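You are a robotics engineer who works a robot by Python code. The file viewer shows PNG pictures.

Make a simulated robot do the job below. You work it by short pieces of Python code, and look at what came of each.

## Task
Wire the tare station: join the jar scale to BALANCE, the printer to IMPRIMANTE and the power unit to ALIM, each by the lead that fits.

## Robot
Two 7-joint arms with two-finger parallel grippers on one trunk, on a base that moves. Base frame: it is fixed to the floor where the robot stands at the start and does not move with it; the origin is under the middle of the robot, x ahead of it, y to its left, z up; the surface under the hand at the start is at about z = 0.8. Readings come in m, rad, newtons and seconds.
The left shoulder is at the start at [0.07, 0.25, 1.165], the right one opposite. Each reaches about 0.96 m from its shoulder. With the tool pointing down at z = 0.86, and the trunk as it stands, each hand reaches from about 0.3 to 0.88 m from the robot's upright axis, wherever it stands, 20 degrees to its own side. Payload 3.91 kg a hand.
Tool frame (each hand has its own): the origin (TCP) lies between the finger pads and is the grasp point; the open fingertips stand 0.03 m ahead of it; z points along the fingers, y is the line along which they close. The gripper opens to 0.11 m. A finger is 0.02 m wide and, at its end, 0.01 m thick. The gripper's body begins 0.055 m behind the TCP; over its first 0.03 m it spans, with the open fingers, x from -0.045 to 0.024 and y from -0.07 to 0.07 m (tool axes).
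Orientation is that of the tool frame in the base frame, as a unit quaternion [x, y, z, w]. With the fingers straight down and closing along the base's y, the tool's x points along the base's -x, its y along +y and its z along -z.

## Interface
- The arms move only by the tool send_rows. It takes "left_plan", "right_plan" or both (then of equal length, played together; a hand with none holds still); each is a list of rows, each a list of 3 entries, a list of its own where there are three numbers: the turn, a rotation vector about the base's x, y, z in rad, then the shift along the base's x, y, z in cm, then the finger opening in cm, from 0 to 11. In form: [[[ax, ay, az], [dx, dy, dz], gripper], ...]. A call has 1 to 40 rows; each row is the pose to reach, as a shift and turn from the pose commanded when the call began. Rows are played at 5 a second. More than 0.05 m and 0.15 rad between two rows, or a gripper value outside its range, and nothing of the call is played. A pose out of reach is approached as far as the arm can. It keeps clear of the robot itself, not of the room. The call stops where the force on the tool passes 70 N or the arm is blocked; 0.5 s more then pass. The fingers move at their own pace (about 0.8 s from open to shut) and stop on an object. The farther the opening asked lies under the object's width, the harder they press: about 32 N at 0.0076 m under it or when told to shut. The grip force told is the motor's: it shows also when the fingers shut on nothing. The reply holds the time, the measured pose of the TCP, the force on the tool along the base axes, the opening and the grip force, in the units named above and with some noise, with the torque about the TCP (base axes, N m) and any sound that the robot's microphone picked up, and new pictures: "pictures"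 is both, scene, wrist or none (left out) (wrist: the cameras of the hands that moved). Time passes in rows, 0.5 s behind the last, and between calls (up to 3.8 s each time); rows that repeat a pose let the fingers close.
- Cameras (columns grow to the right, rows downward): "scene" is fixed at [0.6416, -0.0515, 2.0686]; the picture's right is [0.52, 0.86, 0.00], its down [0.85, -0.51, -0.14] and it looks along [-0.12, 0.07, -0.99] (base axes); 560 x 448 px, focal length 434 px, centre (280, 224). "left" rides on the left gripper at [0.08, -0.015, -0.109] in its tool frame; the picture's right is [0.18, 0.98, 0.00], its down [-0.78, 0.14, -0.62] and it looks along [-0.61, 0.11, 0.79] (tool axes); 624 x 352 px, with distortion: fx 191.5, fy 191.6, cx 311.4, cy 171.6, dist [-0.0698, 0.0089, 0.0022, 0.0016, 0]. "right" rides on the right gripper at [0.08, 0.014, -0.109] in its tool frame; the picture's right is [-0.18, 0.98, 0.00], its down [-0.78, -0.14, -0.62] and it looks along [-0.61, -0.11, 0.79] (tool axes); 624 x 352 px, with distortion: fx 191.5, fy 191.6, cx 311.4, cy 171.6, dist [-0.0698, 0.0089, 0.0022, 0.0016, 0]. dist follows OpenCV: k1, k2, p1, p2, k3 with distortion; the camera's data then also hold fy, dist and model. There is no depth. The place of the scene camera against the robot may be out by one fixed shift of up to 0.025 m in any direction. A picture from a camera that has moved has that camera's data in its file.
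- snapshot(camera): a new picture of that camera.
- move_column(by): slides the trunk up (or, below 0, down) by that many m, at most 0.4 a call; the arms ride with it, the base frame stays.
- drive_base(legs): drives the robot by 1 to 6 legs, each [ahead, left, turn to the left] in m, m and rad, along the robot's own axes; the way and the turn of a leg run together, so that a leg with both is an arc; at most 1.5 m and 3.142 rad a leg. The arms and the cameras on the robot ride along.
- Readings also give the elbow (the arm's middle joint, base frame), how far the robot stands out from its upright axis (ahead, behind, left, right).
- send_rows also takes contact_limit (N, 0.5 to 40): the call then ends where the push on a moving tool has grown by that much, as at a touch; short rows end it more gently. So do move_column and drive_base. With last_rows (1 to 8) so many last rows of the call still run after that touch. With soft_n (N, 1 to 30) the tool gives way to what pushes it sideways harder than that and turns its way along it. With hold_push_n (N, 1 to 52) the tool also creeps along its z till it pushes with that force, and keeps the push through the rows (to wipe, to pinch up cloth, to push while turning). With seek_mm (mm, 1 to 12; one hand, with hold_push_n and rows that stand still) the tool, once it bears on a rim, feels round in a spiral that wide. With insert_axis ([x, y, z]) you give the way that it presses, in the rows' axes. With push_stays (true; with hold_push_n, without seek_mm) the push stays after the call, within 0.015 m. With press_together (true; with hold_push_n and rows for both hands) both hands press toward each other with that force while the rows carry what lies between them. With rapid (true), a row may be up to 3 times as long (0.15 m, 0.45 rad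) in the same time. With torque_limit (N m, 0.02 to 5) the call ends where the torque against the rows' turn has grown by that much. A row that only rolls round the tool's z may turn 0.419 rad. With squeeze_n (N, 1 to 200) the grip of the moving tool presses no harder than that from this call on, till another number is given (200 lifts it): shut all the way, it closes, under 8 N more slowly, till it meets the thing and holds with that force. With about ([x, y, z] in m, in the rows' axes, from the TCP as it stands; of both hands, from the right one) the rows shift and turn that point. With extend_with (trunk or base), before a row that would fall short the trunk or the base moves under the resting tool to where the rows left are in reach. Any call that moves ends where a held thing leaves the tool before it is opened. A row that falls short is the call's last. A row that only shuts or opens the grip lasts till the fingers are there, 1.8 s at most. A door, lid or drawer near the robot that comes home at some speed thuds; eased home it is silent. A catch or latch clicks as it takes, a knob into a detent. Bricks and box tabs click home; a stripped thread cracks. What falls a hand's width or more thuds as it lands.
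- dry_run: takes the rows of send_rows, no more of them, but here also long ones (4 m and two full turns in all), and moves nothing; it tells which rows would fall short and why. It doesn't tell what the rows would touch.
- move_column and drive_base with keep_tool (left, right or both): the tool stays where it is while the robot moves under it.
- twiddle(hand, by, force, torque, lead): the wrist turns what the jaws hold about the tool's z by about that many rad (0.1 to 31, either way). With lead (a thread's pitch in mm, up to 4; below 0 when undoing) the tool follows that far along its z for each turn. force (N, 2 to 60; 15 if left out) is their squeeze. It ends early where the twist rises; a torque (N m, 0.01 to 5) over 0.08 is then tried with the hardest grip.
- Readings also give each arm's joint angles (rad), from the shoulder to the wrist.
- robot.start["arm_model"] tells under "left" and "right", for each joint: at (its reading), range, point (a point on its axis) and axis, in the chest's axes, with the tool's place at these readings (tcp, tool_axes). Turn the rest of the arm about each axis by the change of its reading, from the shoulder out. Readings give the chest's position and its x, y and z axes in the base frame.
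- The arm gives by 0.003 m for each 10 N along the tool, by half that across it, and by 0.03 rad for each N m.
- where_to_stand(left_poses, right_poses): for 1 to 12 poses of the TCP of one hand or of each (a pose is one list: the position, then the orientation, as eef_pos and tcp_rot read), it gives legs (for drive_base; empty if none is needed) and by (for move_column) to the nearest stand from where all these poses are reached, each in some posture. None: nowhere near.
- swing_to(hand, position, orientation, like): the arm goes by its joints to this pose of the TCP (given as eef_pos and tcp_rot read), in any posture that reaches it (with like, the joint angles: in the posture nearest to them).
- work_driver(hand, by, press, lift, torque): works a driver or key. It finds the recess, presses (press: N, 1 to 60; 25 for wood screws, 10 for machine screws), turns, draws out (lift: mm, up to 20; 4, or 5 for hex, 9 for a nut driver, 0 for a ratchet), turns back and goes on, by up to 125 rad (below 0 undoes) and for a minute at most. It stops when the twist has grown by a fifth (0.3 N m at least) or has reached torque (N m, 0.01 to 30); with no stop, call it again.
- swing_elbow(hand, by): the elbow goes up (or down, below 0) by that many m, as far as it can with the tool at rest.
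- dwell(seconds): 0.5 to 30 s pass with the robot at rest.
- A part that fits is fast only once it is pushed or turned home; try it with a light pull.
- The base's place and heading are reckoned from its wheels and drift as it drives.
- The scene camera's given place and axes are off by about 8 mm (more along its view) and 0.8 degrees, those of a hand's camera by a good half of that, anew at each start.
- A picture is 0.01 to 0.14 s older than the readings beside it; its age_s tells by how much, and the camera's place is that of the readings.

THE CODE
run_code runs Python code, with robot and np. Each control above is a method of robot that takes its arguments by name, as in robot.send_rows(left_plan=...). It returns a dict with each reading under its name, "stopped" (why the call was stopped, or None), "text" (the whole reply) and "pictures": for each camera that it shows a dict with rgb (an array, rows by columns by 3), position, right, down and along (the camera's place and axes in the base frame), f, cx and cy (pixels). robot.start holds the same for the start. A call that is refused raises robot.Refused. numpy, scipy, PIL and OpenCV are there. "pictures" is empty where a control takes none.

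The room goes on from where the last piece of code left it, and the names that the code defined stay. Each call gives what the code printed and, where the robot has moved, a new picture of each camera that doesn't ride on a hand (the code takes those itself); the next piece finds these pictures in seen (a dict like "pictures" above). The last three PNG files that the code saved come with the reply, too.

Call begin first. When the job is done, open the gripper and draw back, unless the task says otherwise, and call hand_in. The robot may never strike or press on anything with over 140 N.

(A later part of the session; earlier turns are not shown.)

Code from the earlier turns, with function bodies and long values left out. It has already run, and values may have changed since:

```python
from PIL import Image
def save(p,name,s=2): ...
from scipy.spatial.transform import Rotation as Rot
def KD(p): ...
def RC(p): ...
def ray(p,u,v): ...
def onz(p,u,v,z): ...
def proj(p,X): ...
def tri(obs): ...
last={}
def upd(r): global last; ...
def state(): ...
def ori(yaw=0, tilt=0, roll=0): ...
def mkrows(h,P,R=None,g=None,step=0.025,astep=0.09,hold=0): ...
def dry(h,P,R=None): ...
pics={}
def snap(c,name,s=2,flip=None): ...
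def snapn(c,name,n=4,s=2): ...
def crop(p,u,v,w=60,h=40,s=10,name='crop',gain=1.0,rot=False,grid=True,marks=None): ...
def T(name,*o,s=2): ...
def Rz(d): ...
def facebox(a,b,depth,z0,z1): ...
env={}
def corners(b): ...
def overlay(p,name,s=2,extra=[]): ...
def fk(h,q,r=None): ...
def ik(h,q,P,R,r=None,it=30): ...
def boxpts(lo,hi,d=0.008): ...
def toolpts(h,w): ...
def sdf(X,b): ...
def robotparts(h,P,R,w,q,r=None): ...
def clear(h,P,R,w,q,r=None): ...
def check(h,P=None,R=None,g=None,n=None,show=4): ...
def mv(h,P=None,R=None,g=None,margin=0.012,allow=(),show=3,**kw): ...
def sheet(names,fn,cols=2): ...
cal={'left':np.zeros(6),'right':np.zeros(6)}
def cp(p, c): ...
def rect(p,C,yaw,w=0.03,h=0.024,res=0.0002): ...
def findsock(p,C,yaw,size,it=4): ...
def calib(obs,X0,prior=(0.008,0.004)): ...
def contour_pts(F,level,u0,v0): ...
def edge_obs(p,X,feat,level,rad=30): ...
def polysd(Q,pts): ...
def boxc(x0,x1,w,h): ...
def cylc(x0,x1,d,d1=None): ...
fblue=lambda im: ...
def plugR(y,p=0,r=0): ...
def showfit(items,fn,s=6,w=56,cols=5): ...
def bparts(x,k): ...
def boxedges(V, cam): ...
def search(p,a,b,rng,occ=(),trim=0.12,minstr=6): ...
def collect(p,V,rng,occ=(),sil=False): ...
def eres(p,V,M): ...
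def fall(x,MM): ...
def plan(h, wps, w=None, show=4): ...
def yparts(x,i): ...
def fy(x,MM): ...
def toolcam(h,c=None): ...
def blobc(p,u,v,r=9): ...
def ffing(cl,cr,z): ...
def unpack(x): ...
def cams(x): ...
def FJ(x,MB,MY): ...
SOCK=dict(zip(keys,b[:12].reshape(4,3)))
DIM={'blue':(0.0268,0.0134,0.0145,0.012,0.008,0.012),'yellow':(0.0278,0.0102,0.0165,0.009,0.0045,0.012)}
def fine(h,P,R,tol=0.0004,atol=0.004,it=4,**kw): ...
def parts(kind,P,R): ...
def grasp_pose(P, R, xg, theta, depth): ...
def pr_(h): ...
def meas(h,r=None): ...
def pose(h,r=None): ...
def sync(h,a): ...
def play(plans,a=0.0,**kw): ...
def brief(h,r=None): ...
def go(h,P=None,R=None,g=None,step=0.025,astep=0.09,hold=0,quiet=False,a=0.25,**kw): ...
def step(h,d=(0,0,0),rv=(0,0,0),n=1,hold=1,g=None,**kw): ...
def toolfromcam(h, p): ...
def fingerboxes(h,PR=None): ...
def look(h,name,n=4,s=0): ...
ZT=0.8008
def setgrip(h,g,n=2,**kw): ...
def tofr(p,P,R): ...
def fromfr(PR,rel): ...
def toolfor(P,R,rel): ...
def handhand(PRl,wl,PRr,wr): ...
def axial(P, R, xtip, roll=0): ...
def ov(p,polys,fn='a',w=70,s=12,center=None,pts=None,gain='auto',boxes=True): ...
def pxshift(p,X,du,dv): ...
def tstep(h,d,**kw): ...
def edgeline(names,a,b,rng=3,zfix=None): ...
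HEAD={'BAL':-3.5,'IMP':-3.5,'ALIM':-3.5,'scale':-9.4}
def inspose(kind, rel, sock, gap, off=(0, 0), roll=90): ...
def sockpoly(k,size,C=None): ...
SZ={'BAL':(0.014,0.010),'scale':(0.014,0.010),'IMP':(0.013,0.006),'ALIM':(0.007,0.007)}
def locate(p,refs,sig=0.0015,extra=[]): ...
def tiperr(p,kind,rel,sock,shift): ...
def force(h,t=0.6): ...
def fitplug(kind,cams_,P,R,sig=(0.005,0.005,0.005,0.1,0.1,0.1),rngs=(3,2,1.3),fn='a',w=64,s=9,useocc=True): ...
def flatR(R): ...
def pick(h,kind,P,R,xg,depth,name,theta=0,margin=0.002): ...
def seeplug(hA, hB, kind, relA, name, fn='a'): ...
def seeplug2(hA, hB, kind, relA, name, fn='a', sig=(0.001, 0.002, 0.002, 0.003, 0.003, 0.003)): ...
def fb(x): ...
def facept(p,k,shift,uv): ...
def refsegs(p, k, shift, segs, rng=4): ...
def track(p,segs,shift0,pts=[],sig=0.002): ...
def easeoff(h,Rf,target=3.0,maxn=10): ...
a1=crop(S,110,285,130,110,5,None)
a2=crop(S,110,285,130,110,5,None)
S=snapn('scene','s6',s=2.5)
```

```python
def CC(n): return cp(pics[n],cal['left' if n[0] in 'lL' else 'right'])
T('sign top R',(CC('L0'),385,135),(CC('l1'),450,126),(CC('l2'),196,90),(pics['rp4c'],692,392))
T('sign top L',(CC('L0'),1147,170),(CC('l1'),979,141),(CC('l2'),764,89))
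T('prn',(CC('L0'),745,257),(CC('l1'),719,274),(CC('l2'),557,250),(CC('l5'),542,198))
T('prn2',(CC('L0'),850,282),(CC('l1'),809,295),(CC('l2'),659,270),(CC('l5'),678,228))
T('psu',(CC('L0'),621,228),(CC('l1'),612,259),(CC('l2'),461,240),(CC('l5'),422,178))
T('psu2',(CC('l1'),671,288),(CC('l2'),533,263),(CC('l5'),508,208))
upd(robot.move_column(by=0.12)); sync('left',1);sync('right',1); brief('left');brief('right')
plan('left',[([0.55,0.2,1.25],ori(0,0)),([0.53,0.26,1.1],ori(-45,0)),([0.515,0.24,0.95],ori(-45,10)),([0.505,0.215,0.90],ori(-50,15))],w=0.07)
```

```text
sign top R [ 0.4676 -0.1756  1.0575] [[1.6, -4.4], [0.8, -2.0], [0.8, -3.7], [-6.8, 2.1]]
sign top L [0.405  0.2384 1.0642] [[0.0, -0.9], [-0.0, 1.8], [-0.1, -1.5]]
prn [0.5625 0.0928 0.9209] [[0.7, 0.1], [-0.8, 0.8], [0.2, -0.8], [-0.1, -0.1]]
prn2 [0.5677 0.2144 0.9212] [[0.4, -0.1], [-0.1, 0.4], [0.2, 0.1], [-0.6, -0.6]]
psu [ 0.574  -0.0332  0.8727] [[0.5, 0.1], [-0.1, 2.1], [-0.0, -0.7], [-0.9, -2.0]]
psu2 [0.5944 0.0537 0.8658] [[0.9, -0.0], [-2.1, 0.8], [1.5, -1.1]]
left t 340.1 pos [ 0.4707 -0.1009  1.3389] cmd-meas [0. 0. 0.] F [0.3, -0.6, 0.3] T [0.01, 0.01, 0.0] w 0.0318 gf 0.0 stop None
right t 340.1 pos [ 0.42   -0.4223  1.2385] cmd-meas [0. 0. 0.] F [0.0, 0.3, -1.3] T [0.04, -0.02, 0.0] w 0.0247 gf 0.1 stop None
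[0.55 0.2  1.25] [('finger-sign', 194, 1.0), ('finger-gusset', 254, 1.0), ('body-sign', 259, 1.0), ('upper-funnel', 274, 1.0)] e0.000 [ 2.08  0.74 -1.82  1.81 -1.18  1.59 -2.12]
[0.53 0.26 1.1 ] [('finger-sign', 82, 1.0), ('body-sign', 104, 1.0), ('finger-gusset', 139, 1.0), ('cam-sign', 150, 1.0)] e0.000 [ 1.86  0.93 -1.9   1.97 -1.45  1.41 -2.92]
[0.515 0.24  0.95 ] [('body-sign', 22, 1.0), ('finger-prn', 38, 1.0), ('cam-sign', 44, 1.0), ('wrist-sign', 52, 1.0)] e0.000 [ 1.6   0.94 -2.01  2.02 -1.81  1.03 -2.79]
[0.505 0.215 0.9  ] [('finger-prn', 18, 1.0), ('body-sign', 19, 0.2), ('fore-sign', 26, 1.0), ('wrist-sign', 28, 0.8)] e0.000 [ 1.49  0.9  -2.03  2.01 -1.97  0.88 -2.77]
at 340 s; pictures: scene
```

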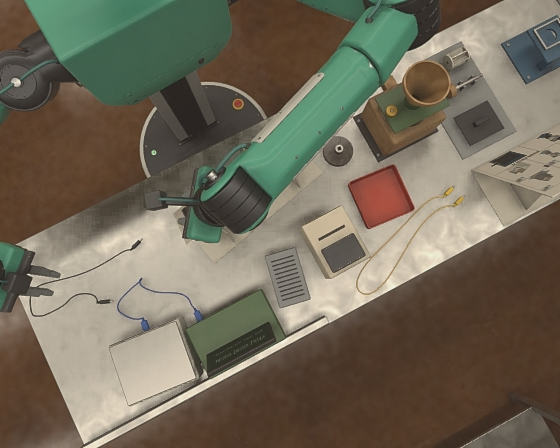

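```python
env['prn']=facebox([0.560,0.091],[0.5655,0.217],0.165,0.8,0.922)
env['psu']=facebox([0.571,-0.037],[0.595,0.054],0.15,0.8,0.872)
mv('left',[0.54,0.03,1.22],ori(0,0),g=7)
mv('left',[0.54,0.04,1.04],ori(0,0),margin=0.025); look('left','lk1')
mv('left',[0.53,0.16,1.02],ori(0,0),margin=0.025); look('left','lk2')
mv('left',[0.54,0.26,1.05],ori(-40,0),margin=0.025)
mv('left',[0.522,0.245,0.955],ori(-45,10),step=0.015,margin=0.02); look('left','lk3')
mv('left',[0.51,0.225,0.91],ori(-48,14),step=0.008,margin=0.015,contact_limit=4); look('left','lk4',s=2)
sheet(['lk1','lk2','lk3','lk4'],'a')
```

```text
clr [('finger-sign', 149, 1.0), ('finger-gusset', 216, 1.0), ('body-sign', 218, 1.0)] ikerr 0.000 q [ 2.05  0.36 -1.84  1.71 -1.13  1.44 -1.88]
left t 343.0 pos [0.5386 0.0303 1.2214] cmd-meas [ 1.  -0.2 -1. ] F [0.4, 0.2, 0.0] T [-0.02, 0.0, -0.04] w 0.0697 gf 0.1 stop None
  clr [('body-sign', 71, 1.0), ('cam-sign', 72, 1.0), ('finger-sign', 79, 0.9)] ikerr 0.000 q [ 1.82  0.35 -2.    1.78 -1.4   1.19 -1.8 ]
left t 344.9 pos [0.5406 0.0405 1.0401] cmd-meas [-0.4 -0.4 -0.1] F [0.1, -0.5, 0.5] T [0.0, 0.0, 0.03] w 0.0697 gf 0.0 stop None
  clr [('cam-sign', 52, 1.0), ('finger-prn', 71, 1.0), ('body-sign', 71, 0.1)] ikerr 0.000 q [ 1.84  0.63 -2.1   1.93 -1.48  1.15 -1.92]
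left t 347.0 pos [0.529  0.1588 1.0211] cmd-meas [ 0.8  0.9 -0.8] F [-0.8, -1.1, 0.5] T [0.02, 0.01, 0.0] w 0.0697 gf 0.0 stop None
  clr [('cam-sign', 54, 0.1), ('body-sign', 70, 0.5), ('finger-prn', 74, 0.1)] ikerr 0.000 q [ 1.9   0.86 -2.1   1.93 -1.46  1.24 -2.84]
left t 350.2 pos [0.5401 0.2619 1.0512] cmd-meas [-0.1 -1.4 -0.9] F [0.9, 0.4, 0.7] T [-0.01, -0.02, -0.03] w 0.0697 gf 0.0 stop None
  clr [('body-sign', 30, 1.0), ('finger-prn', 43, 1.0), ('cam-sign', 52, 1.0)] ikerr 0.000 q [ 1.73  0.89 -2.17  2.   -1.75  0.94 -2.79]
left t 352.1 pos [0.5211 0.2441 0.9536] cmd-meas [0.7 0.7 1. ] F [0.3, 0.9, -0.3] T [-0.03, -0.03, -0.04] w 0.0697 gf 0.1 stop None
  clr [('body-sign', 24, 0.4), ('finger-prn', 26, 1.0), ('wrist-sign', 33, 1.0)] ikerr 0.000 q [ 1.63  0.86 -2.19  2.   -1.91  0.81 -2.73]
left t 355.1 pos [0.5102 0.2234 0.9099] cmd-meas [-0.1  1.2  0.1] F [0.1, 0.2, -0.6] T [-0.02, 0.0, -0.01] w 0.0697 gf 0.1 stop None
at 356 s; pictures: scene, lk4.png, a.png
```

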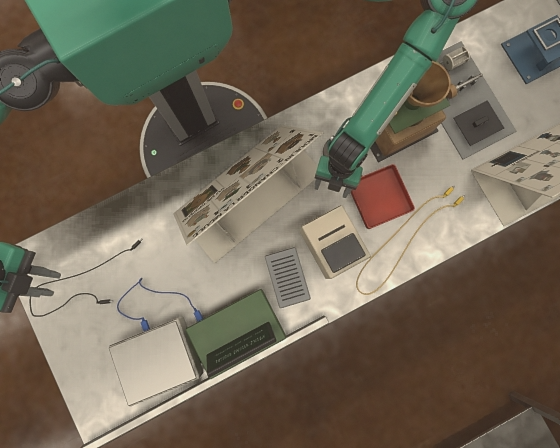

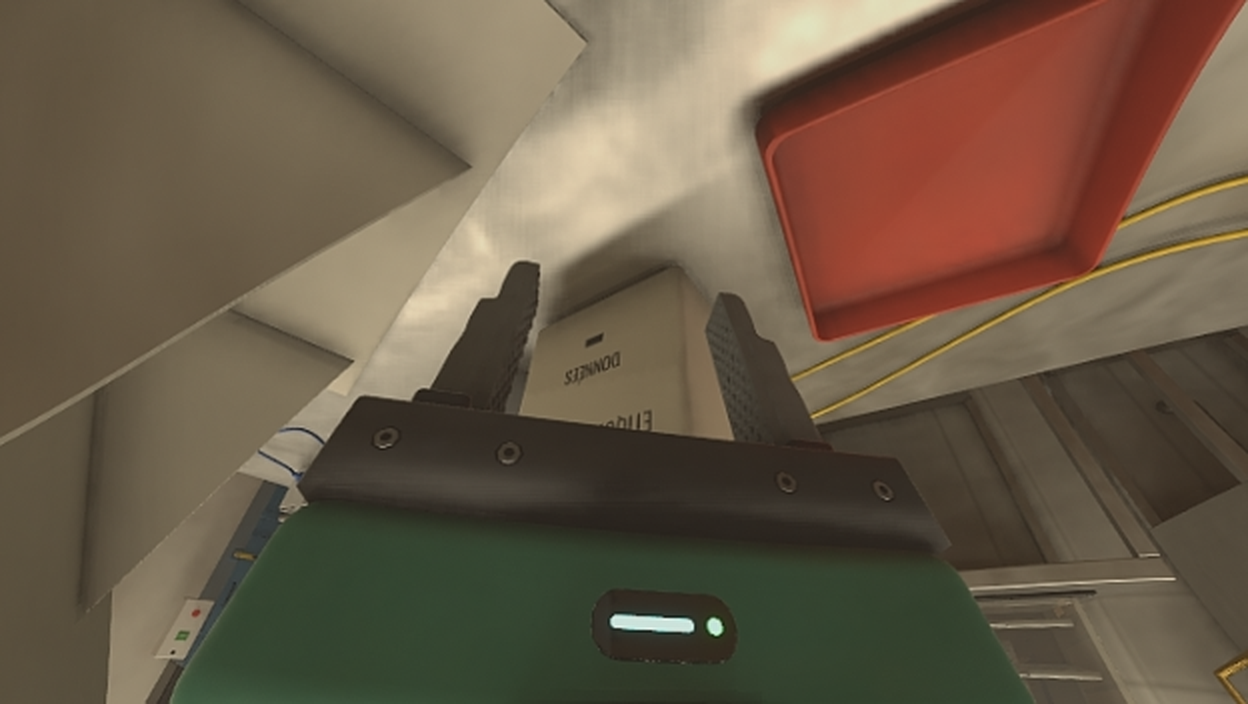

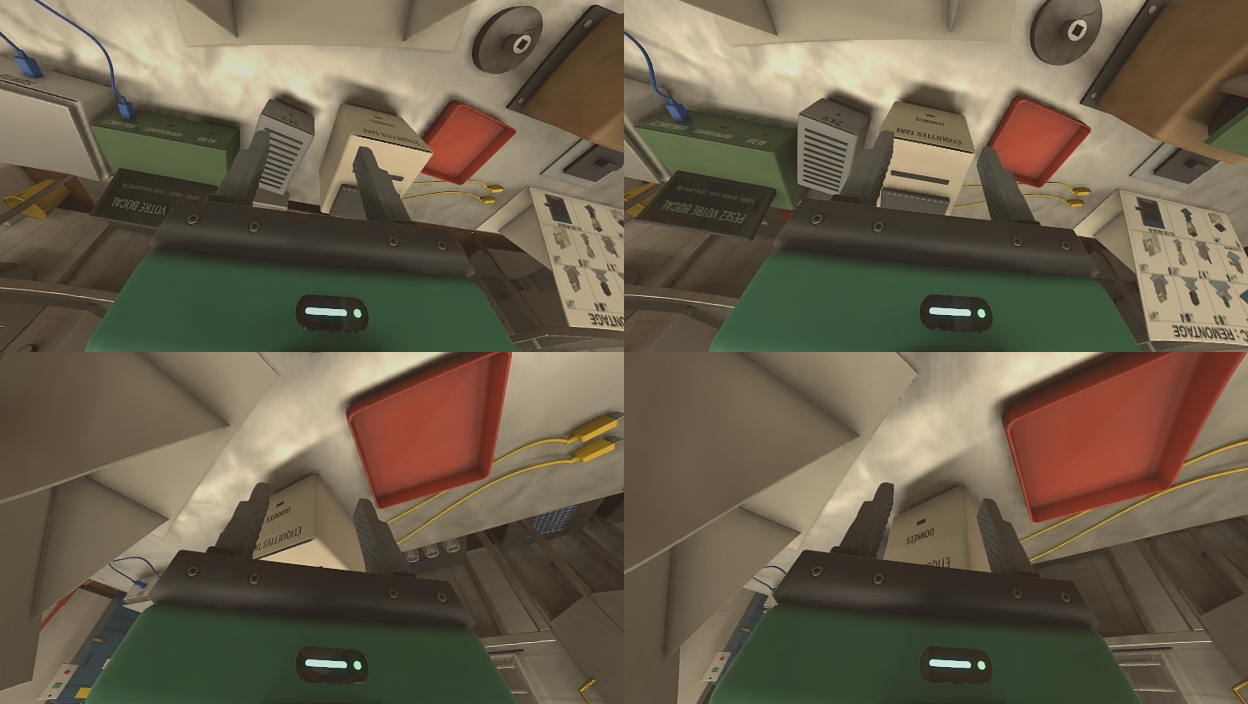

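```python
mv('left',[0.522,0.245,0.955],ori(-45,10),step=0.012,margin=0.015)
mv('left',[0.55,0.27,1.12],ori(-30,0),margin=0.02)
SOCK['prn']=np.array([0.5635,0.1536,0.840]);HEAD['prn']=-2.45;SZ['prn']=(0.014,0.0065)
SOCK['psu']=np.array([0.583,0.009,0.840]);HEAD['psu']=-14.5;SZ['psu']=(0.007,0.007)
pics['r4c']=CC('r4');pics['l5c']=CC('l5')
VV={'prn':['lk1c','lk2c','lk3c','lk4c','r4c'],'psu':['lk1c','lk2c','r4c']}
rows=[]
for k in VV:
    O=[];ims=[]
    for n in VV[k]:
        uv,sz,im=findsock(pics[n],SOCK[k],HEAD[k],SZ[k]); O.append((pics[n],*uv)); ims.append(rect(pics[n],SOCK[k],HEAD[k],0.13,0.13,0.0005)[0]); print(k,n,uv,np.round(sz,1))
    print(tri(O)); 
    while len(ims)<5: ims.append(ims[0]*0)
    rows.append(np.hstack(ims))
Image.fromarray(np.clip(np.vstack(rows)*1.3,0,255).astype(np.uint8)).save('a.png')
```

```text
clr [('body-sign', 24, 0.6), ('finger-prn', 28, 0.2), ('wrist-sign', 34, 0.2)] ikerr 0.000 q [ 1.73  0.89 -2.17  2.   -1.75  0.94 -2.79]
left t 357.0 pos [0.5202 0.2442 0.9542] cmd-meas [1.3 0.6 0.6] F [0.4, 0.1, -0.2] T [0.01, 0.02, -0.03] w 0.0697 gf 0.1 stop None
  clr [('body-sign', 34, 0.1), ('finger-prn', 48, 0.1), ('cam-sign', 53, 0.1)] ikerr 0.000 q [ 2.03  0.88 -2.08  1.9  -1.34  1.35 -2.74]
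left t 358.8 pos [0.551  0.2704 1.1195] cmd-meas [-0.8 -0.3  0.4] F [0.0, -0.2, -0.1] T [-0.03, -0.01, -0.01] w 0.0697 gf 0.1 stop None
prn lk1c [377.8241 117.2183] [13.6  8. ]
prn lk2c [305.7317 115.2267] [13.6  7.3]
prn lk3c [279.7356 151.7131] [13.7  6.2]
prn lk4c [296.6594 169.7142] [13.9  6.2]
prn r4c [572.5267 117.47  ] [13.4  6.3]
(array([0.5615, 0.1523, 0.8397]), [array([-0.1,  0. ]), array([0. , 0.1]), array([-0.2, -0.3]), array([ 0.1, -0.1]), array([-0. ,  0.3])])
psu lk1c [290.7772 114.5721] [5.7 7.5]
psu lk2c [213.8917 114.2881] [6.  5.8]
psu r4c [495.2215 118.6902] [7.3 6.7]
(array([0.5835, 0.0092, 0.8395]), [array([0.1, 0.1]), array([-0.1, -0.1]), array([-0.1,  0. ])])
at 359 s; pictures: scene, a.png
```

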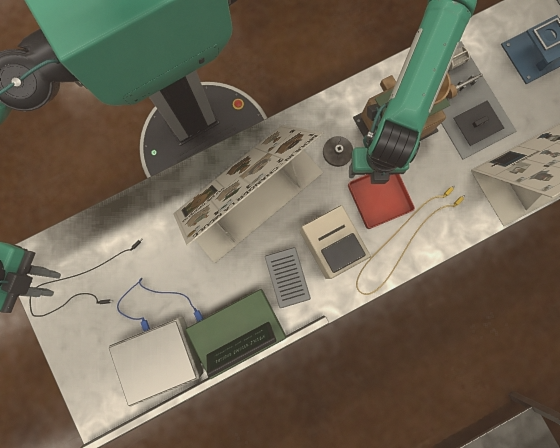

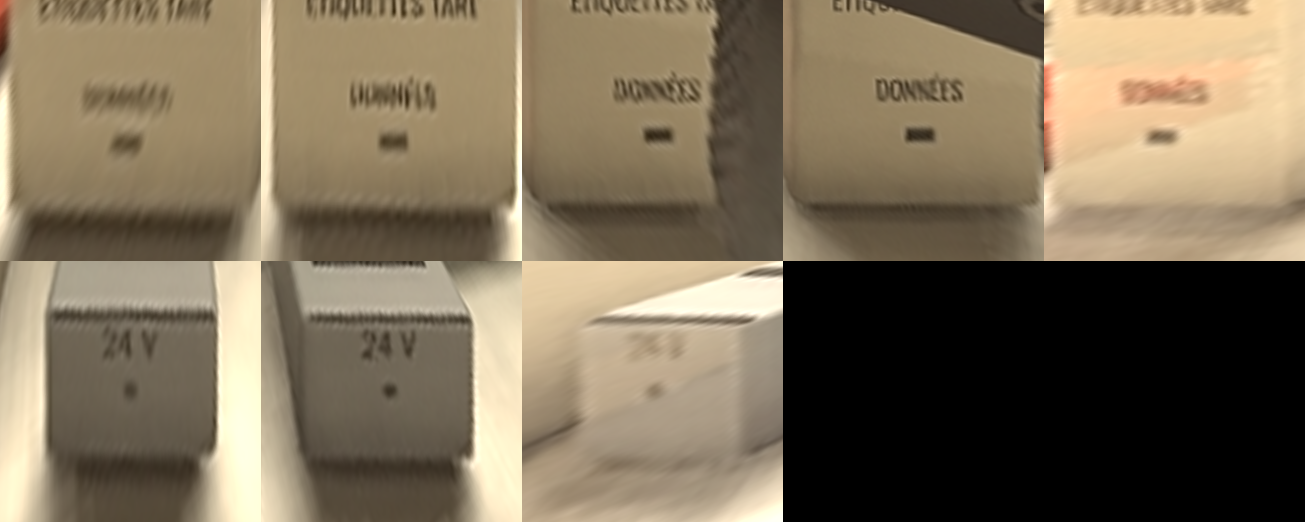

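```python
SOCK['prn']=np.array([0.5615,0.1523,0.8398]);SOCK['psu']=np.array([0.5835,0.0092,0.8398])
DIM['yellow']=(0.028,0.0095,0.016,0.009,0.0045,0.012)
FL=Rot.from_euler('z',180,degrees=True)
def grasp_pose(P,R,xg,theta,depth,flip=False):
    Rt=R*ori(0,theta); Pt=P+R.apply([xg,0,0])+Rt.apply([0,0,depth-0.03])
    return Pt,(Rt*FL if flip else Rt)
Y1=np.array([0.6893,0.5316,ZT+0.008]);RY1=plugR(1.85)
G,RG=grasp_pose(Y1,RY1,-0.012,0,0.0055,True)
PHy=np.array([0.56,0.14,1.15]); RHy=plugR(np.radians(-100),np.radians(-45))
rely=(RG.inv().apply(Y1-G),RG.inv()*RY1)
TLy=toolfor(PHy,RHy,rely)
TLg=grasp_pose(PHy,RHy,-0.0125,8,0.0055,True); relP=(TLg[1].inv().apply(PHy-TLg[0]),TLg[1].inv()*RHy*Rot.from_euler('x',90,degrees=True))
TI=inspose('yellow',relP,'prn',0.01)
plan('left',[([0.60,0.35,1.15],ori(70,0)),([0.65,0.45,1.15],ori(180,0)),([0.68,0.50,1.12],ori(286,0)),(G+[0,-0.03,0.1],RG),(G,RG),(G+[0,-0.03,0.1],RG),([0.66,0.40,1.1],ori(220,0)),([0.60,0.25,1.15],ori(140,-20)),TLy,TLg,([0.53,0.16,1.1],ori(140,-15)),(TI[0]+[0.008,0,0.12],TI[1]),TI,inspose('yellow',relP,'prn',-0.009)],w=0.025)
plan('right',[([0.5,-0.15,1.28],ori(-30,-20)),axial(PHy,RHy,0.06),axial(PHy,RHy,0.005),axial(PHy,RHy,0.005,90)],w=0.03)
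plan('right',[([0.5,-0.15,1.28],ori(60,20)),axial(PHy,RHy,0.06,180),axial(PHy,RHy,0.005,180),axial(PHy,RHy,0.005,90)],w=0.03)
for ro in (0,45,90,135,180): print(ro,handhand(TLy,0.03,axial(PHy,RHy,0.005,ro),0.012))
```

```text
[0.6  0.35 1.15] [('finger-sign', 129, 0.0), ('body-sign', 140, 0.0), ('finger-funnel', 165, 1.0), ('cam-sign', 166, 0.1)] e0.000 [ 2.12  0.9  -2.19  1.69 -1.26  1.37 -1.27]
[0.65 0.45 1.15] [('finger-sign2', 140, 1.0), ('body-sign2', 152, 1.0), ('finger-funnel', 158, 0.4), ('body-funnel', 177, 0.0)] e0.000 [ 2.16  0.87 -2.37  1.4  -1.14  1.34  0.33]
[0.68 0.5  1.12] [('finger-sign2', 92, 1.0), ('body-sign2', 115, 1.0), ('cam-sign2', 140, 1.0), ('finger-funnel', 160, 0.4)] e0.000 [ 2.13  0.77 -2.57  1.2  -0.96  1.23  1.96]
[0.6926 0.4901 0.9333] [('cam-sign2', 11, 0.8), ('wrist-sign2', 69, 1.0), ('body-sign2', 70, 0.5), ('fore-sign2', 83, 1.0)] e0.000 [ 1.76  0.7  -2.53  1.06 -0.94  0.97  1.94]
[0.6926 0.5201 0.8333] [('cam-sign2', -11, 0.9), ('finger-table', 3, 1.0), ('wrist-sign2', 37, 1.0), ('fore-sign2', 42, 1.0)] e0.000 [ 1.5   0.65 -2.45  0.8  -0.87  0.91  1.78]
[0.6926 0.4901 0.9333] [('cam-sign2', -11, 0.1), ('finger-table', 14, 0.1), ('wrist-sign2', 41, 0.1), ('fore-sign2', 44, 0.1)] e0.000 [ 1.76  0.7  -2.53  1.06 -0.94  0.97  1.94]
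[0.66 0.4  1.1 ] [('cam-sign2', 16, 0.1), ('wrist-sign2', 75, 0.1), ('body-sign2', 82, 0.1), ('fore-sign2', 90, 0.1)] e0.000 [ 2.1   0.77 -2.42  1.43 -1.11  1.2   1.11]
[0.6  0.25 1.15] [('body-funnel', 152, 0.0), ('body-sign2', 163, 0.0), ('finger-mill', 168, 0.0), ('body-sign', 169, 1.0)] e0.000 [ 2.17  0.87 -2.23  1.89 -1.33  0.95  0.18]
[0.5645 0.1654 1.1588] [('finger-sign', 134, 1.0), ('body-sign', 149, 1.0), ('finger-gusset', 189, 1.0), ('finger-prn', 197, 0.1)] e0.000 [ 1.78  0.91 -1.83  1.77 -0.75  1.04 -1.15]
[0.5649 0.168  1.1559] [('finger-sign', 133, 1.0), ('body-sign', 142, 1.0), ('fore-funnel', 181, 1.0), ('upper-funnel', 184, 1.0)] e0.000 [ 1.7   0.95 -1.77  1.75 -0.64  1.02 -1.26]
[0.53 0.16 1.1 ] [('finger-sign', 85, 1.0), ('body-sign', 86, 1.0), ('finger-gusset', 136, 1.0), ('finger-prn', 148, 1.0)] e0.000 [ 2.21  0.64 -2.35  2.08 -1.42  0.81  0.55]
[0.5206 0.1544 0.9841] [('body-sign', 38, 1.0), ('finger-prn', 44, 1.0), ('wrist-sign', 69, 1.0), ('finger-sign', 71, 0.7)] e0.000 [ 2.02  0.44 -2.46  2.01 -1.61  0.77  1.41]
[0.5126 0.1544 0.8641] [('wrist-sign', 9, 1.0), ('fore-sign', 19, 1.0), ('finger-prn', 30, 0.3), ('body-sign', 32, 0.6)] e0.000 [ 1.78  0.36 -2.53  1.89 -1.88  0.67  1.61]
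[0.5316 0.1536 0.8641] [('body-prn', 15, 1.0), ('finger-prn', 17, 1.0), ('wrist-sign', 19, 0.5), ('fore-sign', 27, 0.5)] e0.000 [ 1.77  0.35 -2.52  1.83 -1.82  0.66  1.53]
[ 0.5  -0.15  1.28] [('finger-sign', 174, 0.7), ('finger-gusset', 247, 0.9), ('body-sign', 257, 0.5), ('fore-sign', 298, 1.0)] e0.000 [ 1.58  0.65 -1.1   1.76  2.05 -1.97  1.82]
[0.5489 0.0773 1.2136] [('finger-sign', 150, 0.8), ('body-sign', 170, 1.0), ('fore-sign', 194, 0.9), ('finger-gusset', 217, 0.5)] e0.000 [ 1.95  0.44 -1.85  1.84  1.98 -0.6   3.  ]
[0.5557 0.1156 1.1747] [('finger-sign', 134, 1.0), ('body-sign', 136, 1.0), ('finger-gusset', 196, 1.0), ('wrist-sign', 212, 1.0)] e0.000 [ 1.96  0.32 -1.97  1.78  2.   -0.46  3.  ]
[0.5557 0.1156 1.1747] [('body-sign', 120, 0.9), ('finger-sign', 133, 0.2), ('cam-sign', 175, 1.0), ('finger-gusset', 196, 0.1)] e0.000 [ 1.8   0.36 -1.77  1.78  1.78 -0.63  1.54]
[ 0.5  -0.15  1.28] [('finger-sign', 172, 0.8), ('finger-gusset', 241, 1.0), ('body-sign', 252, 0.9), ('fore-sign', 280, 1.0)] e0.000 [ 1.37  0.68 -0.79  2.04  1.63 -1.89  0.26]
[0.5489 0.0773 1.2136] [('fore-sign', 110, 1.0), ('upper-sign', 129, 1.0), ('cam-sign', 145, 1.0), ('finger-sign', 153, 1.0)] e0.000 [ 1.17  0.29 -0.9   1.84  1.34 -1.39 -0.06]
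[0.5557 0.1156 1.1747] [('fore-sign', 73, 1.0), ('upper-sign', 98, 1.0), ('cam-sign', 114, 1.0), ('finger-sign', 134, 1.0)] e0.000 [ 1.13  0.23 -0.96  1.78  1.26 -1.33 -0.08]
[0.5557 0.1156 1.1747] [('fore-sign', 29, 1.0), ('upper-sign', 55, 1.0), ('cam-sign', 112, 0.1), ('body-sign', 123, 1.0)] e0.000 [ 1.01  0.12 -0.79  1.78  1.14 -1.49  1.43]
0 [('finger/finger', 7), ('cam/cam', 42), ('body/finger', 70), ('finger/body', 90)]
45 [('finger/finger', 7), ('cam/body', 57), ('body/finger', 60), ('cam/cam', 66)]
90 [('finger/finger', 9), ('cam/body', 53), ('body/finger', 62), ('body/body', 78)]
135 [('finger/finger', 7), ('body/finger', 60), ('cam/body', 64), ('body/body', 79)]
180 [('finger/finger', 7), ('body/finger', 70), ('cam/body', 80), ('body/body', 85)]
at 359 s; pictures: none, as the robot has not moved
```

```python
a2=T('s2 top',(CC('l2'),953,552),(CC('l1'),1080,556),(CC('L0'),1052,543),(CC('l5'),962,541))
b2=T('s2 bot',(CC('l2'),871,361),(CC('l1'),968,375),(CC('L0'),1004,343),(CC('l3'),741,270),(CC('l5'),923,316))
c2=T('s2 top far',(CC('l2'),1181,577),(CC('l5'),1183,559))
t2=(c2-a2);t2[2]=0;t2/=np.linalg.norm(t2);u2=a2-b2;u2-=t2*(u2@t2);l2_=np.linalg.norm(u2);u2/=l2_;n2=np.cross(t2,u2)
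env['sign2']=((a2+b2)/2+t2*0.2+n2*0.04*np.sign(n2[0]),np.array([0.045,0.208,l2_/2]),np.array([n2,t2,u2]).T)
env['sign2b']=facebox([0.655,0.61],[0.67,1.03],0.19,0.8,0.81)
env['plate']=facebox([0.30,0.585],[0.30,0.76],0.32,0.8,0.85)
PHy=np.array([0.56,0.10,1.18]); 
plan('right',[([0.5,-0.15,1.28],ori(60,20)),axial(PHy,RHy,0.06,180),axial(PHy,RHy,0.005,180),axial(PHy,RHy,0.005,270)],w=0.03)
mv('left',[0.60,0.35,1.15],ori(70,0),g=2.6,astep=0.12)
mv('left',[0.65,0.45,1.15],ori(180,0),astep=0.12)
mv('left',[0.68,0.49,1.12],ori(286,0),astep=0.12); print(last['left_joint angles'],last['left_elbow'])
plan('left',[(G+[0,-0.02,0.1],RG),(G+[0,0,0.04],RG),(G,RG)],w=0.026)
```

```text
s2 top [0.8163 0.6132 1.0676] [[0.6, -0.5], [-1.3, 0.2], [1.0, -0.1], [-0.5, 0.6]]
s2 bot [0.6686 0.6292 0.8052] [[0.4, 0.4], [-0.8, 0.2], [0.3, 0.1], [1.0, -0.3], [-0.5, -0.1]]
s2 top far [0.8538 1.0649 1.0583] [[-0.2, 0.0], [0.3, 0.0]]
[ 0.5  -0.15  1.28] [('finger-sign', 172, 0.8), ('finger-gusset', 241, 1.0), ('body-sign', 252, 0.9), ('fore-sign', 280, 1.0)] e0.000 [ 1.37  0.68 -0.79  2.04  1.63 -1.89  0.26]
[0.5489 0.0373 1.2436] [('fore-sign', 143, 1.0), ('upper-sign', 158, 1.0), ('finger-sign', 172, 0.6), ('cam-sign', 173, 1.0)] e0.000 [ 1.2   0.36 -0.83  1.87  1.42 -1.44 -0.07]
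[0.5557 0.0756 1.2047] [('fore-sign', 105, 1.0), ('upper-sign', 128, 1.0), ('cam-sign', 139, 1.0), ('finger-sign', 150, 1.0)] e0.000 [ 1.16  0.3  -0.9   1.82  1.33 -1.38 -0.09]
[0.5557 0.0756 1.2047] [('fore-sign', 106, 0.0), ('upper-sign', 129, 0.0), ('cam-sign', 140, 0.0), ('body-sign', 143, 0.9)] e0.000 [ 1.23  0.35 -1.    1.82  1.4  -1.29 -1.64]
  clr [('finger-sign', 116, 0.0), ('body-sign', 140, 0.0), ('finger-funnel', 148, 1.0)] ikerr 0.000 q [ 2.12  0.9  -2.19  1.69 -1.26  1.37 -1.27]
left t 362.3 pos [0.5996 0.3516 1.151 ] cmd-meas [ 0.3 -1.2 -0.8] F [0.3, 0.8, 0.4] T [0.0, -0.01, 0.0] w 0.0259 gf 0.0 stop None
  clr [('finger-funnel', 158, 0.4), ('body-funnel', 177, 0.0), ('finger-mill', 180, 0.1)] ikerr 0.000 q [ 2.15  0.88 -2.34  1.39 -1.16  1.35  0.33]
left t 366.0 pos [0.651  0.4503 1.1509] cmd-meas [-0.8 -0.2 -0.7] F [0.1, 0.1, -1.0] T [-0.01, 0.02, 0.02] w 0.0259 gf 0.1 stop None
  clr [('body-sign2', 146, 1.0), ('finger-sign2', 148, 1.0), ('finger-funnel', 160, 0.4)] ikerr 0.000 q [ 2.02  0.86 -2.29  1.21 -1.16  1.34  2.05]
left t 370.4 pos [0.6803 0.4887 1.1206] cmd-meas [-0.2  1.  -0.4] F [-0.1, -0.5, -0.2] T [0.02, -0.01, 0.02] w 0.0259 gf 0.0 stop None
[1.948, 0.909, -2.136, 1.23, -1.264, 1.4, 2.079] [0.3133, 0.5548, 1.3654]
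[0.6926 0.5001 0.9333] [('body-sign2', 69, 1.0), ('finger-sign2', 95, 1.0), ('fore-funnel', 96, 1.0), ('finger-tray', 103, 1.0)] e0.000 [ 1.61  0.81 -2.15  1.04 -1.25  1.12  2.  ]
[0.6926 0.5201 0.8733] [('finger-table', 43, 1.0), ('body-sign2', 49, 1.0), ('fore-funnel', 54, 1.0), ('cam-sign2', 74, 1.0)] e0.000 [ 1.48  0.77 -2.13  0.89 -1.21  1.05  1.9 ]
[0.6926 0.5201 0.8333] [('finger-table', 3, 1.0), ('fore-funnel', 27, 1.0), ('body-sign2', 49, 0.2), ('cam-sign2', 55, 1.0)] e0.000 [ 1.39  0.72 -2.11  0.8  -1.18  1.01  1.85]
at 370 s; pictures: scene
```

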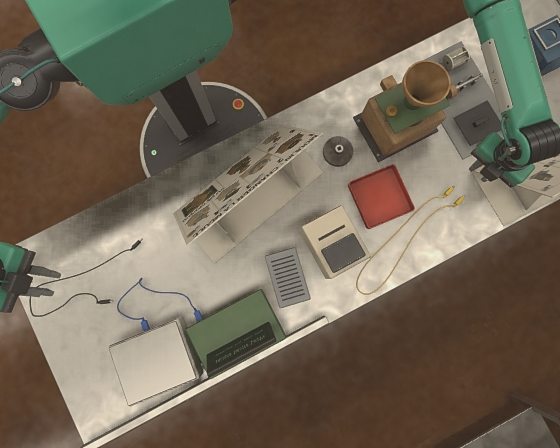

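```python
mv('left',G+[0,-0.02,0.1],RG,margin=0.03)
upd(robot.swing_elbow(hand='left',by=0.025)); print(last['left_elbow'])
mv('left',G+[0,0,0.03],RG,step=0.012,margin=0.025); print(last['left_elbow'])
p=look('left','ly1',s=2)
P1,R1=fitplug('yellow',[p],Y1,RY1,sig=(0.004,0.004,0.0005,0.01,0.01,0.2),rngs=(4,3,2,1.3),w=64,s=12)
print(P1,R1.as_euler('ZYX',degrees=True))
```

```text
clr [('body-sign2', 69, 1.0), ('finger-sign2', 95, 1.0), ('fore-funnel', 96, 1.0)] ikerr 0.000 q [ 1.61  0.81 -2.15  1.04 -1.25  1.12  2.  ]
left t 372.5 pos [0.6932 0.5026 0.9325] cmd-meas [-0.4 -1.9  0.6] F [0.2, 0.0, -0.4] T [0.0, 0.04, 0.02] w 0.0259 gf 0.0 stop None
[0.3661, 0.5202, 1.3064]
  clr [('finger-table', 33, 1.0), ('body-sign2', 49, 1.0), ('fore-funnel', 60, 1.0)] ikerr 0.000 q [ 1.53  0.72 -2.33  0.88 -1.02  0.97  1.85]
left t 375.4 pos [0.6926 0.5196 0.8639] cmd-meas [ 0.   0.3 -0.5] F [0.6, 0.4, 0.1] T [0.02, -0.02, -0.06] w 0.0259 gf 0.0 stop None
[0.3664, 0.5117, 1.244]
fit d(mm) [-1.   1.6  0.1] rot [ 0.007  0.002 -0.021] n [53] rms px 0.48
[0.688  0.5302 0.8089] [104.8099   0.0932   0.4254]
at 376 s; pictures: scene, ly1.png, a.png
```

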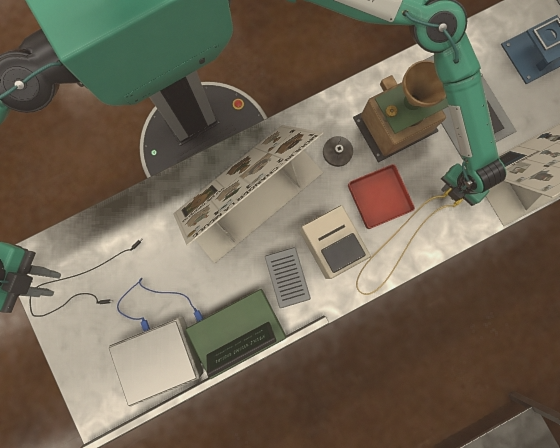

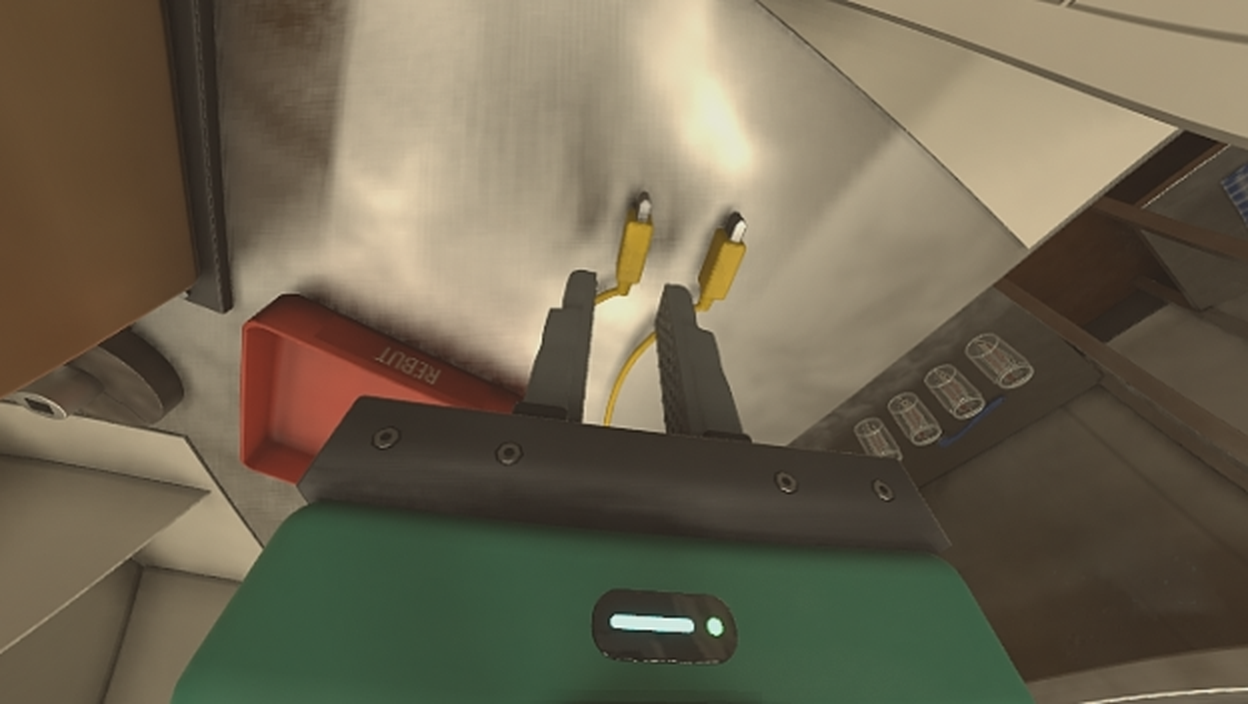

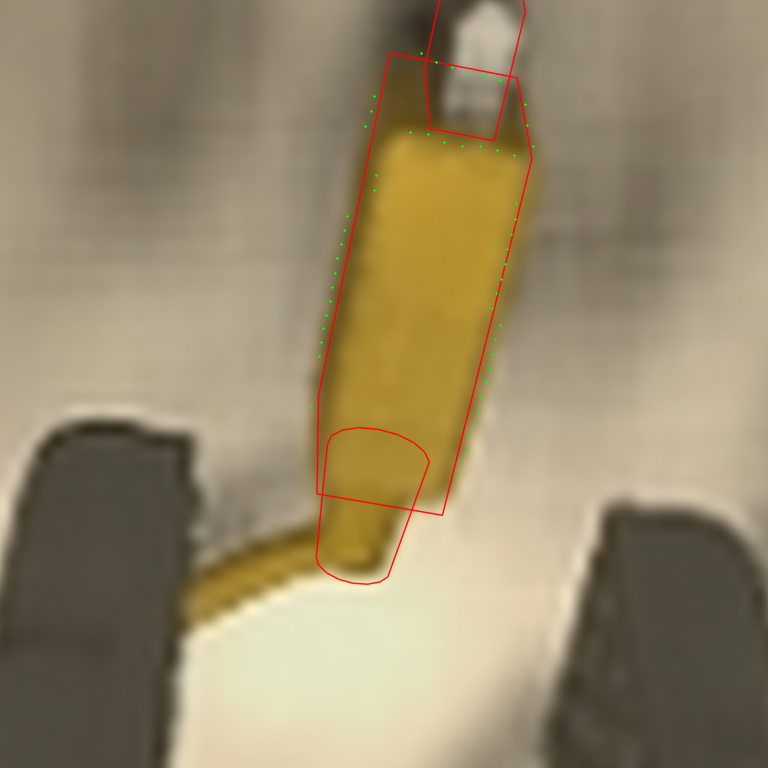

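```python
DIM['yellow']=(0.027,0.010,0.016,0.009,0.0045,0.012)
def pick(h,kind,P,R,xg,depth,name,theta=0,margin=0.002,flip=False):
    G,RG=grasp_pose(P,R,xg,theta,depth,flip)
    mv(h,G+[0,0,0.015],RG,step=0.008,margin=margin,a=0.1)
    mv(h,G+[0,0,0.003],RG,step=0.004,margin=margin,contact_limit=4,a=0.1)
    p=look(h,name); P2,R2=fitplug(kind,[p],P,R,sig=(0.004,0.004,0.0008,0.01,0.01,0.1),w=70,fn='a')
    G2,RG2=grasp_pose(P2,flatR(R2),xg,theta,depth,flip); d=G2-p['tool'][0]; print('trim',(d*1000).round(1),(RG2*p['tool'][1].inv()).as_rotvec().round(3))
    step(h,d,n=3,hold=1,contact_limit=4); brief(h)
    return RG.inv().apply(P-G),RG.inv()*R
rel=pick('left','yellow',P1,flatR(R1),-0.0105,0.005,'ly2',flip=True)
setgrip('left',1.6,2);setgrip('left',0,4); brief('left')
step('left',[0.002,-0.008,0.04],n=4); brief('left')
p=look('left','ly3')
P3,R3=fitplug('yellow',[p],*fromfr(p['tool'],rel),sig=(0.003,0.0003,0.0007,0.005,0.01,0.005),w=60,s=12,fn='b')
rel=tofr(p,P3,R3); print(rel[0],rel[1].as_matrix().round(3))
```

```text
clr [('finger-table', 19, 1.0), ('fore-funnel', 41, 1.0), ('body-sign2', 50, 0.5)] ikerr 0.000 q [ 1.45  0.74 -2.18  0.85 -1.14  1.    1.85]
left t 376.6 pos [0.6911 0.5189 0.8485] cmd-meas [-0.4  1.   0.4] F [0.3, 0.2, 0.7] T [-0.02, 0.0, 0.01] w 0.0259 gf 0.1 stop None
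  clr [('finger-table', 7, 1.0), ('fore-funnel', 33, 1.0), ('body-sign2', 50, 1.0)] ikerr 0.000 q [ 1.42  0.72 -2.17  0.82 -1.13  0.99  1.83]
left t 377.7 pos [0.6924 0.5204 0.8379] cmd-meas [-1.5 -0.3 -0.9] F [-0.7, -0.1, 0.2] T [-0.03, 0.02, 0.01] w 0.0259 gf 0.1 stop None
fit d(mm) [1.5 0.1 0.3] rot [ 0.005 -0.001 -0.002] n [65] rms px 0.37
trim [ 0.6  1.7 -2.6] [-0.001 -0.002 -0.003]
left t 379.3 pos [0.6891 0.5226 0.8339] cmd-meas [ 2.3 -0.8  0.5] F [0.3, -0.1, -0.5] T [0.03, 0.02, -0.03] w 0.0259 gf 0.0 stop None
left t 381.0 pos [0.6905 0.5212 0.834 ] cmd-meas [0.9 0.6 0.4] F [0.6, -1.1, 0.4] T [0.02, -0.05, 0.01] w 0.0101 gf 31.9 stop None
left t 382.4 pos [0.6914 0.5146 0.8745] cmd-meas [ 2.  -0.8 -0.1] F [-0.3, -0.1, 0.2] T [-0.05, 0.0, 0.0] w 0.0101 gf 32.1 stop None
fit d(mm) [-0.5  0.3 -0.1] rot [ 0.001 -0.001  0.001] n [37] rms px 0.35
[ 0.01   -0.0003  0.0251] [[ 1.    -0.001 -0.001]
 [-0.001 -1.     0.001]
 [-0.001 -0.001 -1.   ]]
at 383 s; pictures: scene, a.png, b.png
```

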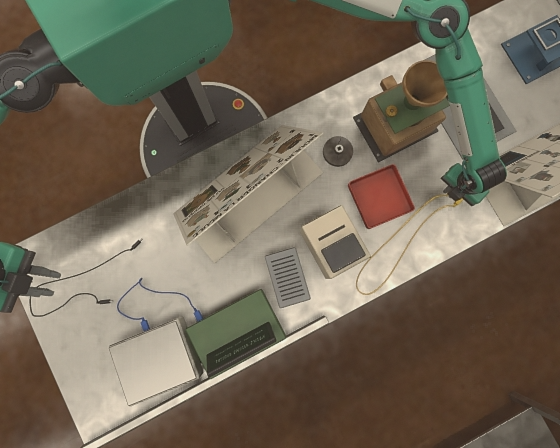

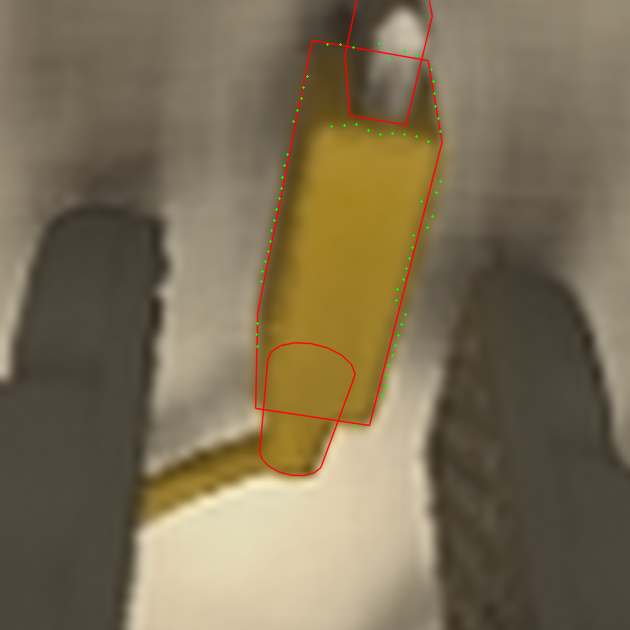

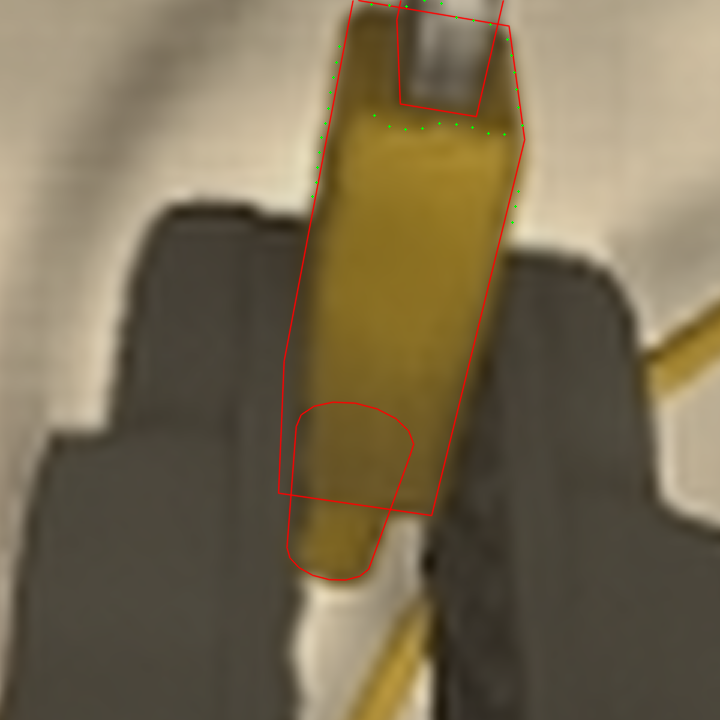

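```python
PHy=np.array([0.57,0.12,1.17]); TLy=toolfor(PHy,RHy,rel)
mv('left',[0.705,0.47,0.97],ori(275,0),step=0.014,margin=0.02)
mv('left',[0.69,0.38,1.08],ori(225,0),step=0.014,margin=0.02)
S=snapn('scene','s4',s=0); a1=crop(S,390,220,220,180,3,None)
mv('left',[0.63,0.25,1.15],ori(150,-20),step=0.014,margin=0.02)
mv('left',*TLy,step=0.014,margin=0.02)
S=snapn('scene','s5',s=0); a2=crop(S,390,220,220,180,3,None)
Image.fromarray(np.hstack([a1,a2])).save('a.png')
p=look('left','ly4',s=2); print(last['left_joint angles'],last['left_elbow'])
```

```text
clr [('finger-table', 55, 0.1), ('body-sign2', 62, 0.1), ('fore-funnel', 66, 0.1)] ikerr 0.000 q [ 1.69  0.77 -2.19  1.08 -1.22  1.15  1.86]
left t 384.9 pos [0.7057 0.4702 0.9692] cmd-meas [-0.5 -0.2  0.6] F [-0.3, 0.2, -1.2] T [0.01, -0.01, -0.03] w 0.0101 gf 31.9 stop None
  clr [('cam-sign2', 104, 0.1), ('body-sign2', 120, 0.1), ('finger-tray', 125, 0.1)] ikerr 0.000 q [ 1.83  0.79 -2.05  1.32 -1.32  1.35  1.24]
left t 387.7 pos [0.6906 0.378  1.0788] cmd-meas [-0.5  1.5  0.9] F [-0.2, 0.0, 0.0] T [-0.01, -0.04, 0.01] w 0.0101 gf 31.8 stop None
  clr [('body-funnel', 172, 0.0), ('finger-prn', 183, 0.5), ('finger-mill', 187, 0.0)] ikerr 0.000 q [ 1.94  0.89 -1.93  1.81 -1.49  1.13  0.38]
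left t 391.2 pos [0.6284 0.2504 1.1489] cmd-meas [ 1.2 -0.3  0.8] F [-0.2, -0.5, -0.7] T [0.03, -0.01, -0.02] w 0.0101 gf 32.5 stop None
  clr [('finger-sign', 157, 1.0), ('body-sign', 170, 0.9), ('upper-funnel', 173, 1.0)] ikerr 0.000 q [ 1.65  0.87 -1.58  1.73 -0.87  1.14 -1.02]
left t 395.4 pos [0.5743 0.145  1.1799] cmd-meas [-0.2 -0.4  0.6] F [-0.4, 0.0, -0.5] T [0.03, 0.01, -0.03] w 0.0101 gf 31.4 stop None
[1.641, 0.883, -1.571, 1.744, -0.876, 1.145, -1.012] [0.3366, 0.5449, 1.3007]
at 396 s; pictures: scene, a.png, ly4.png
```

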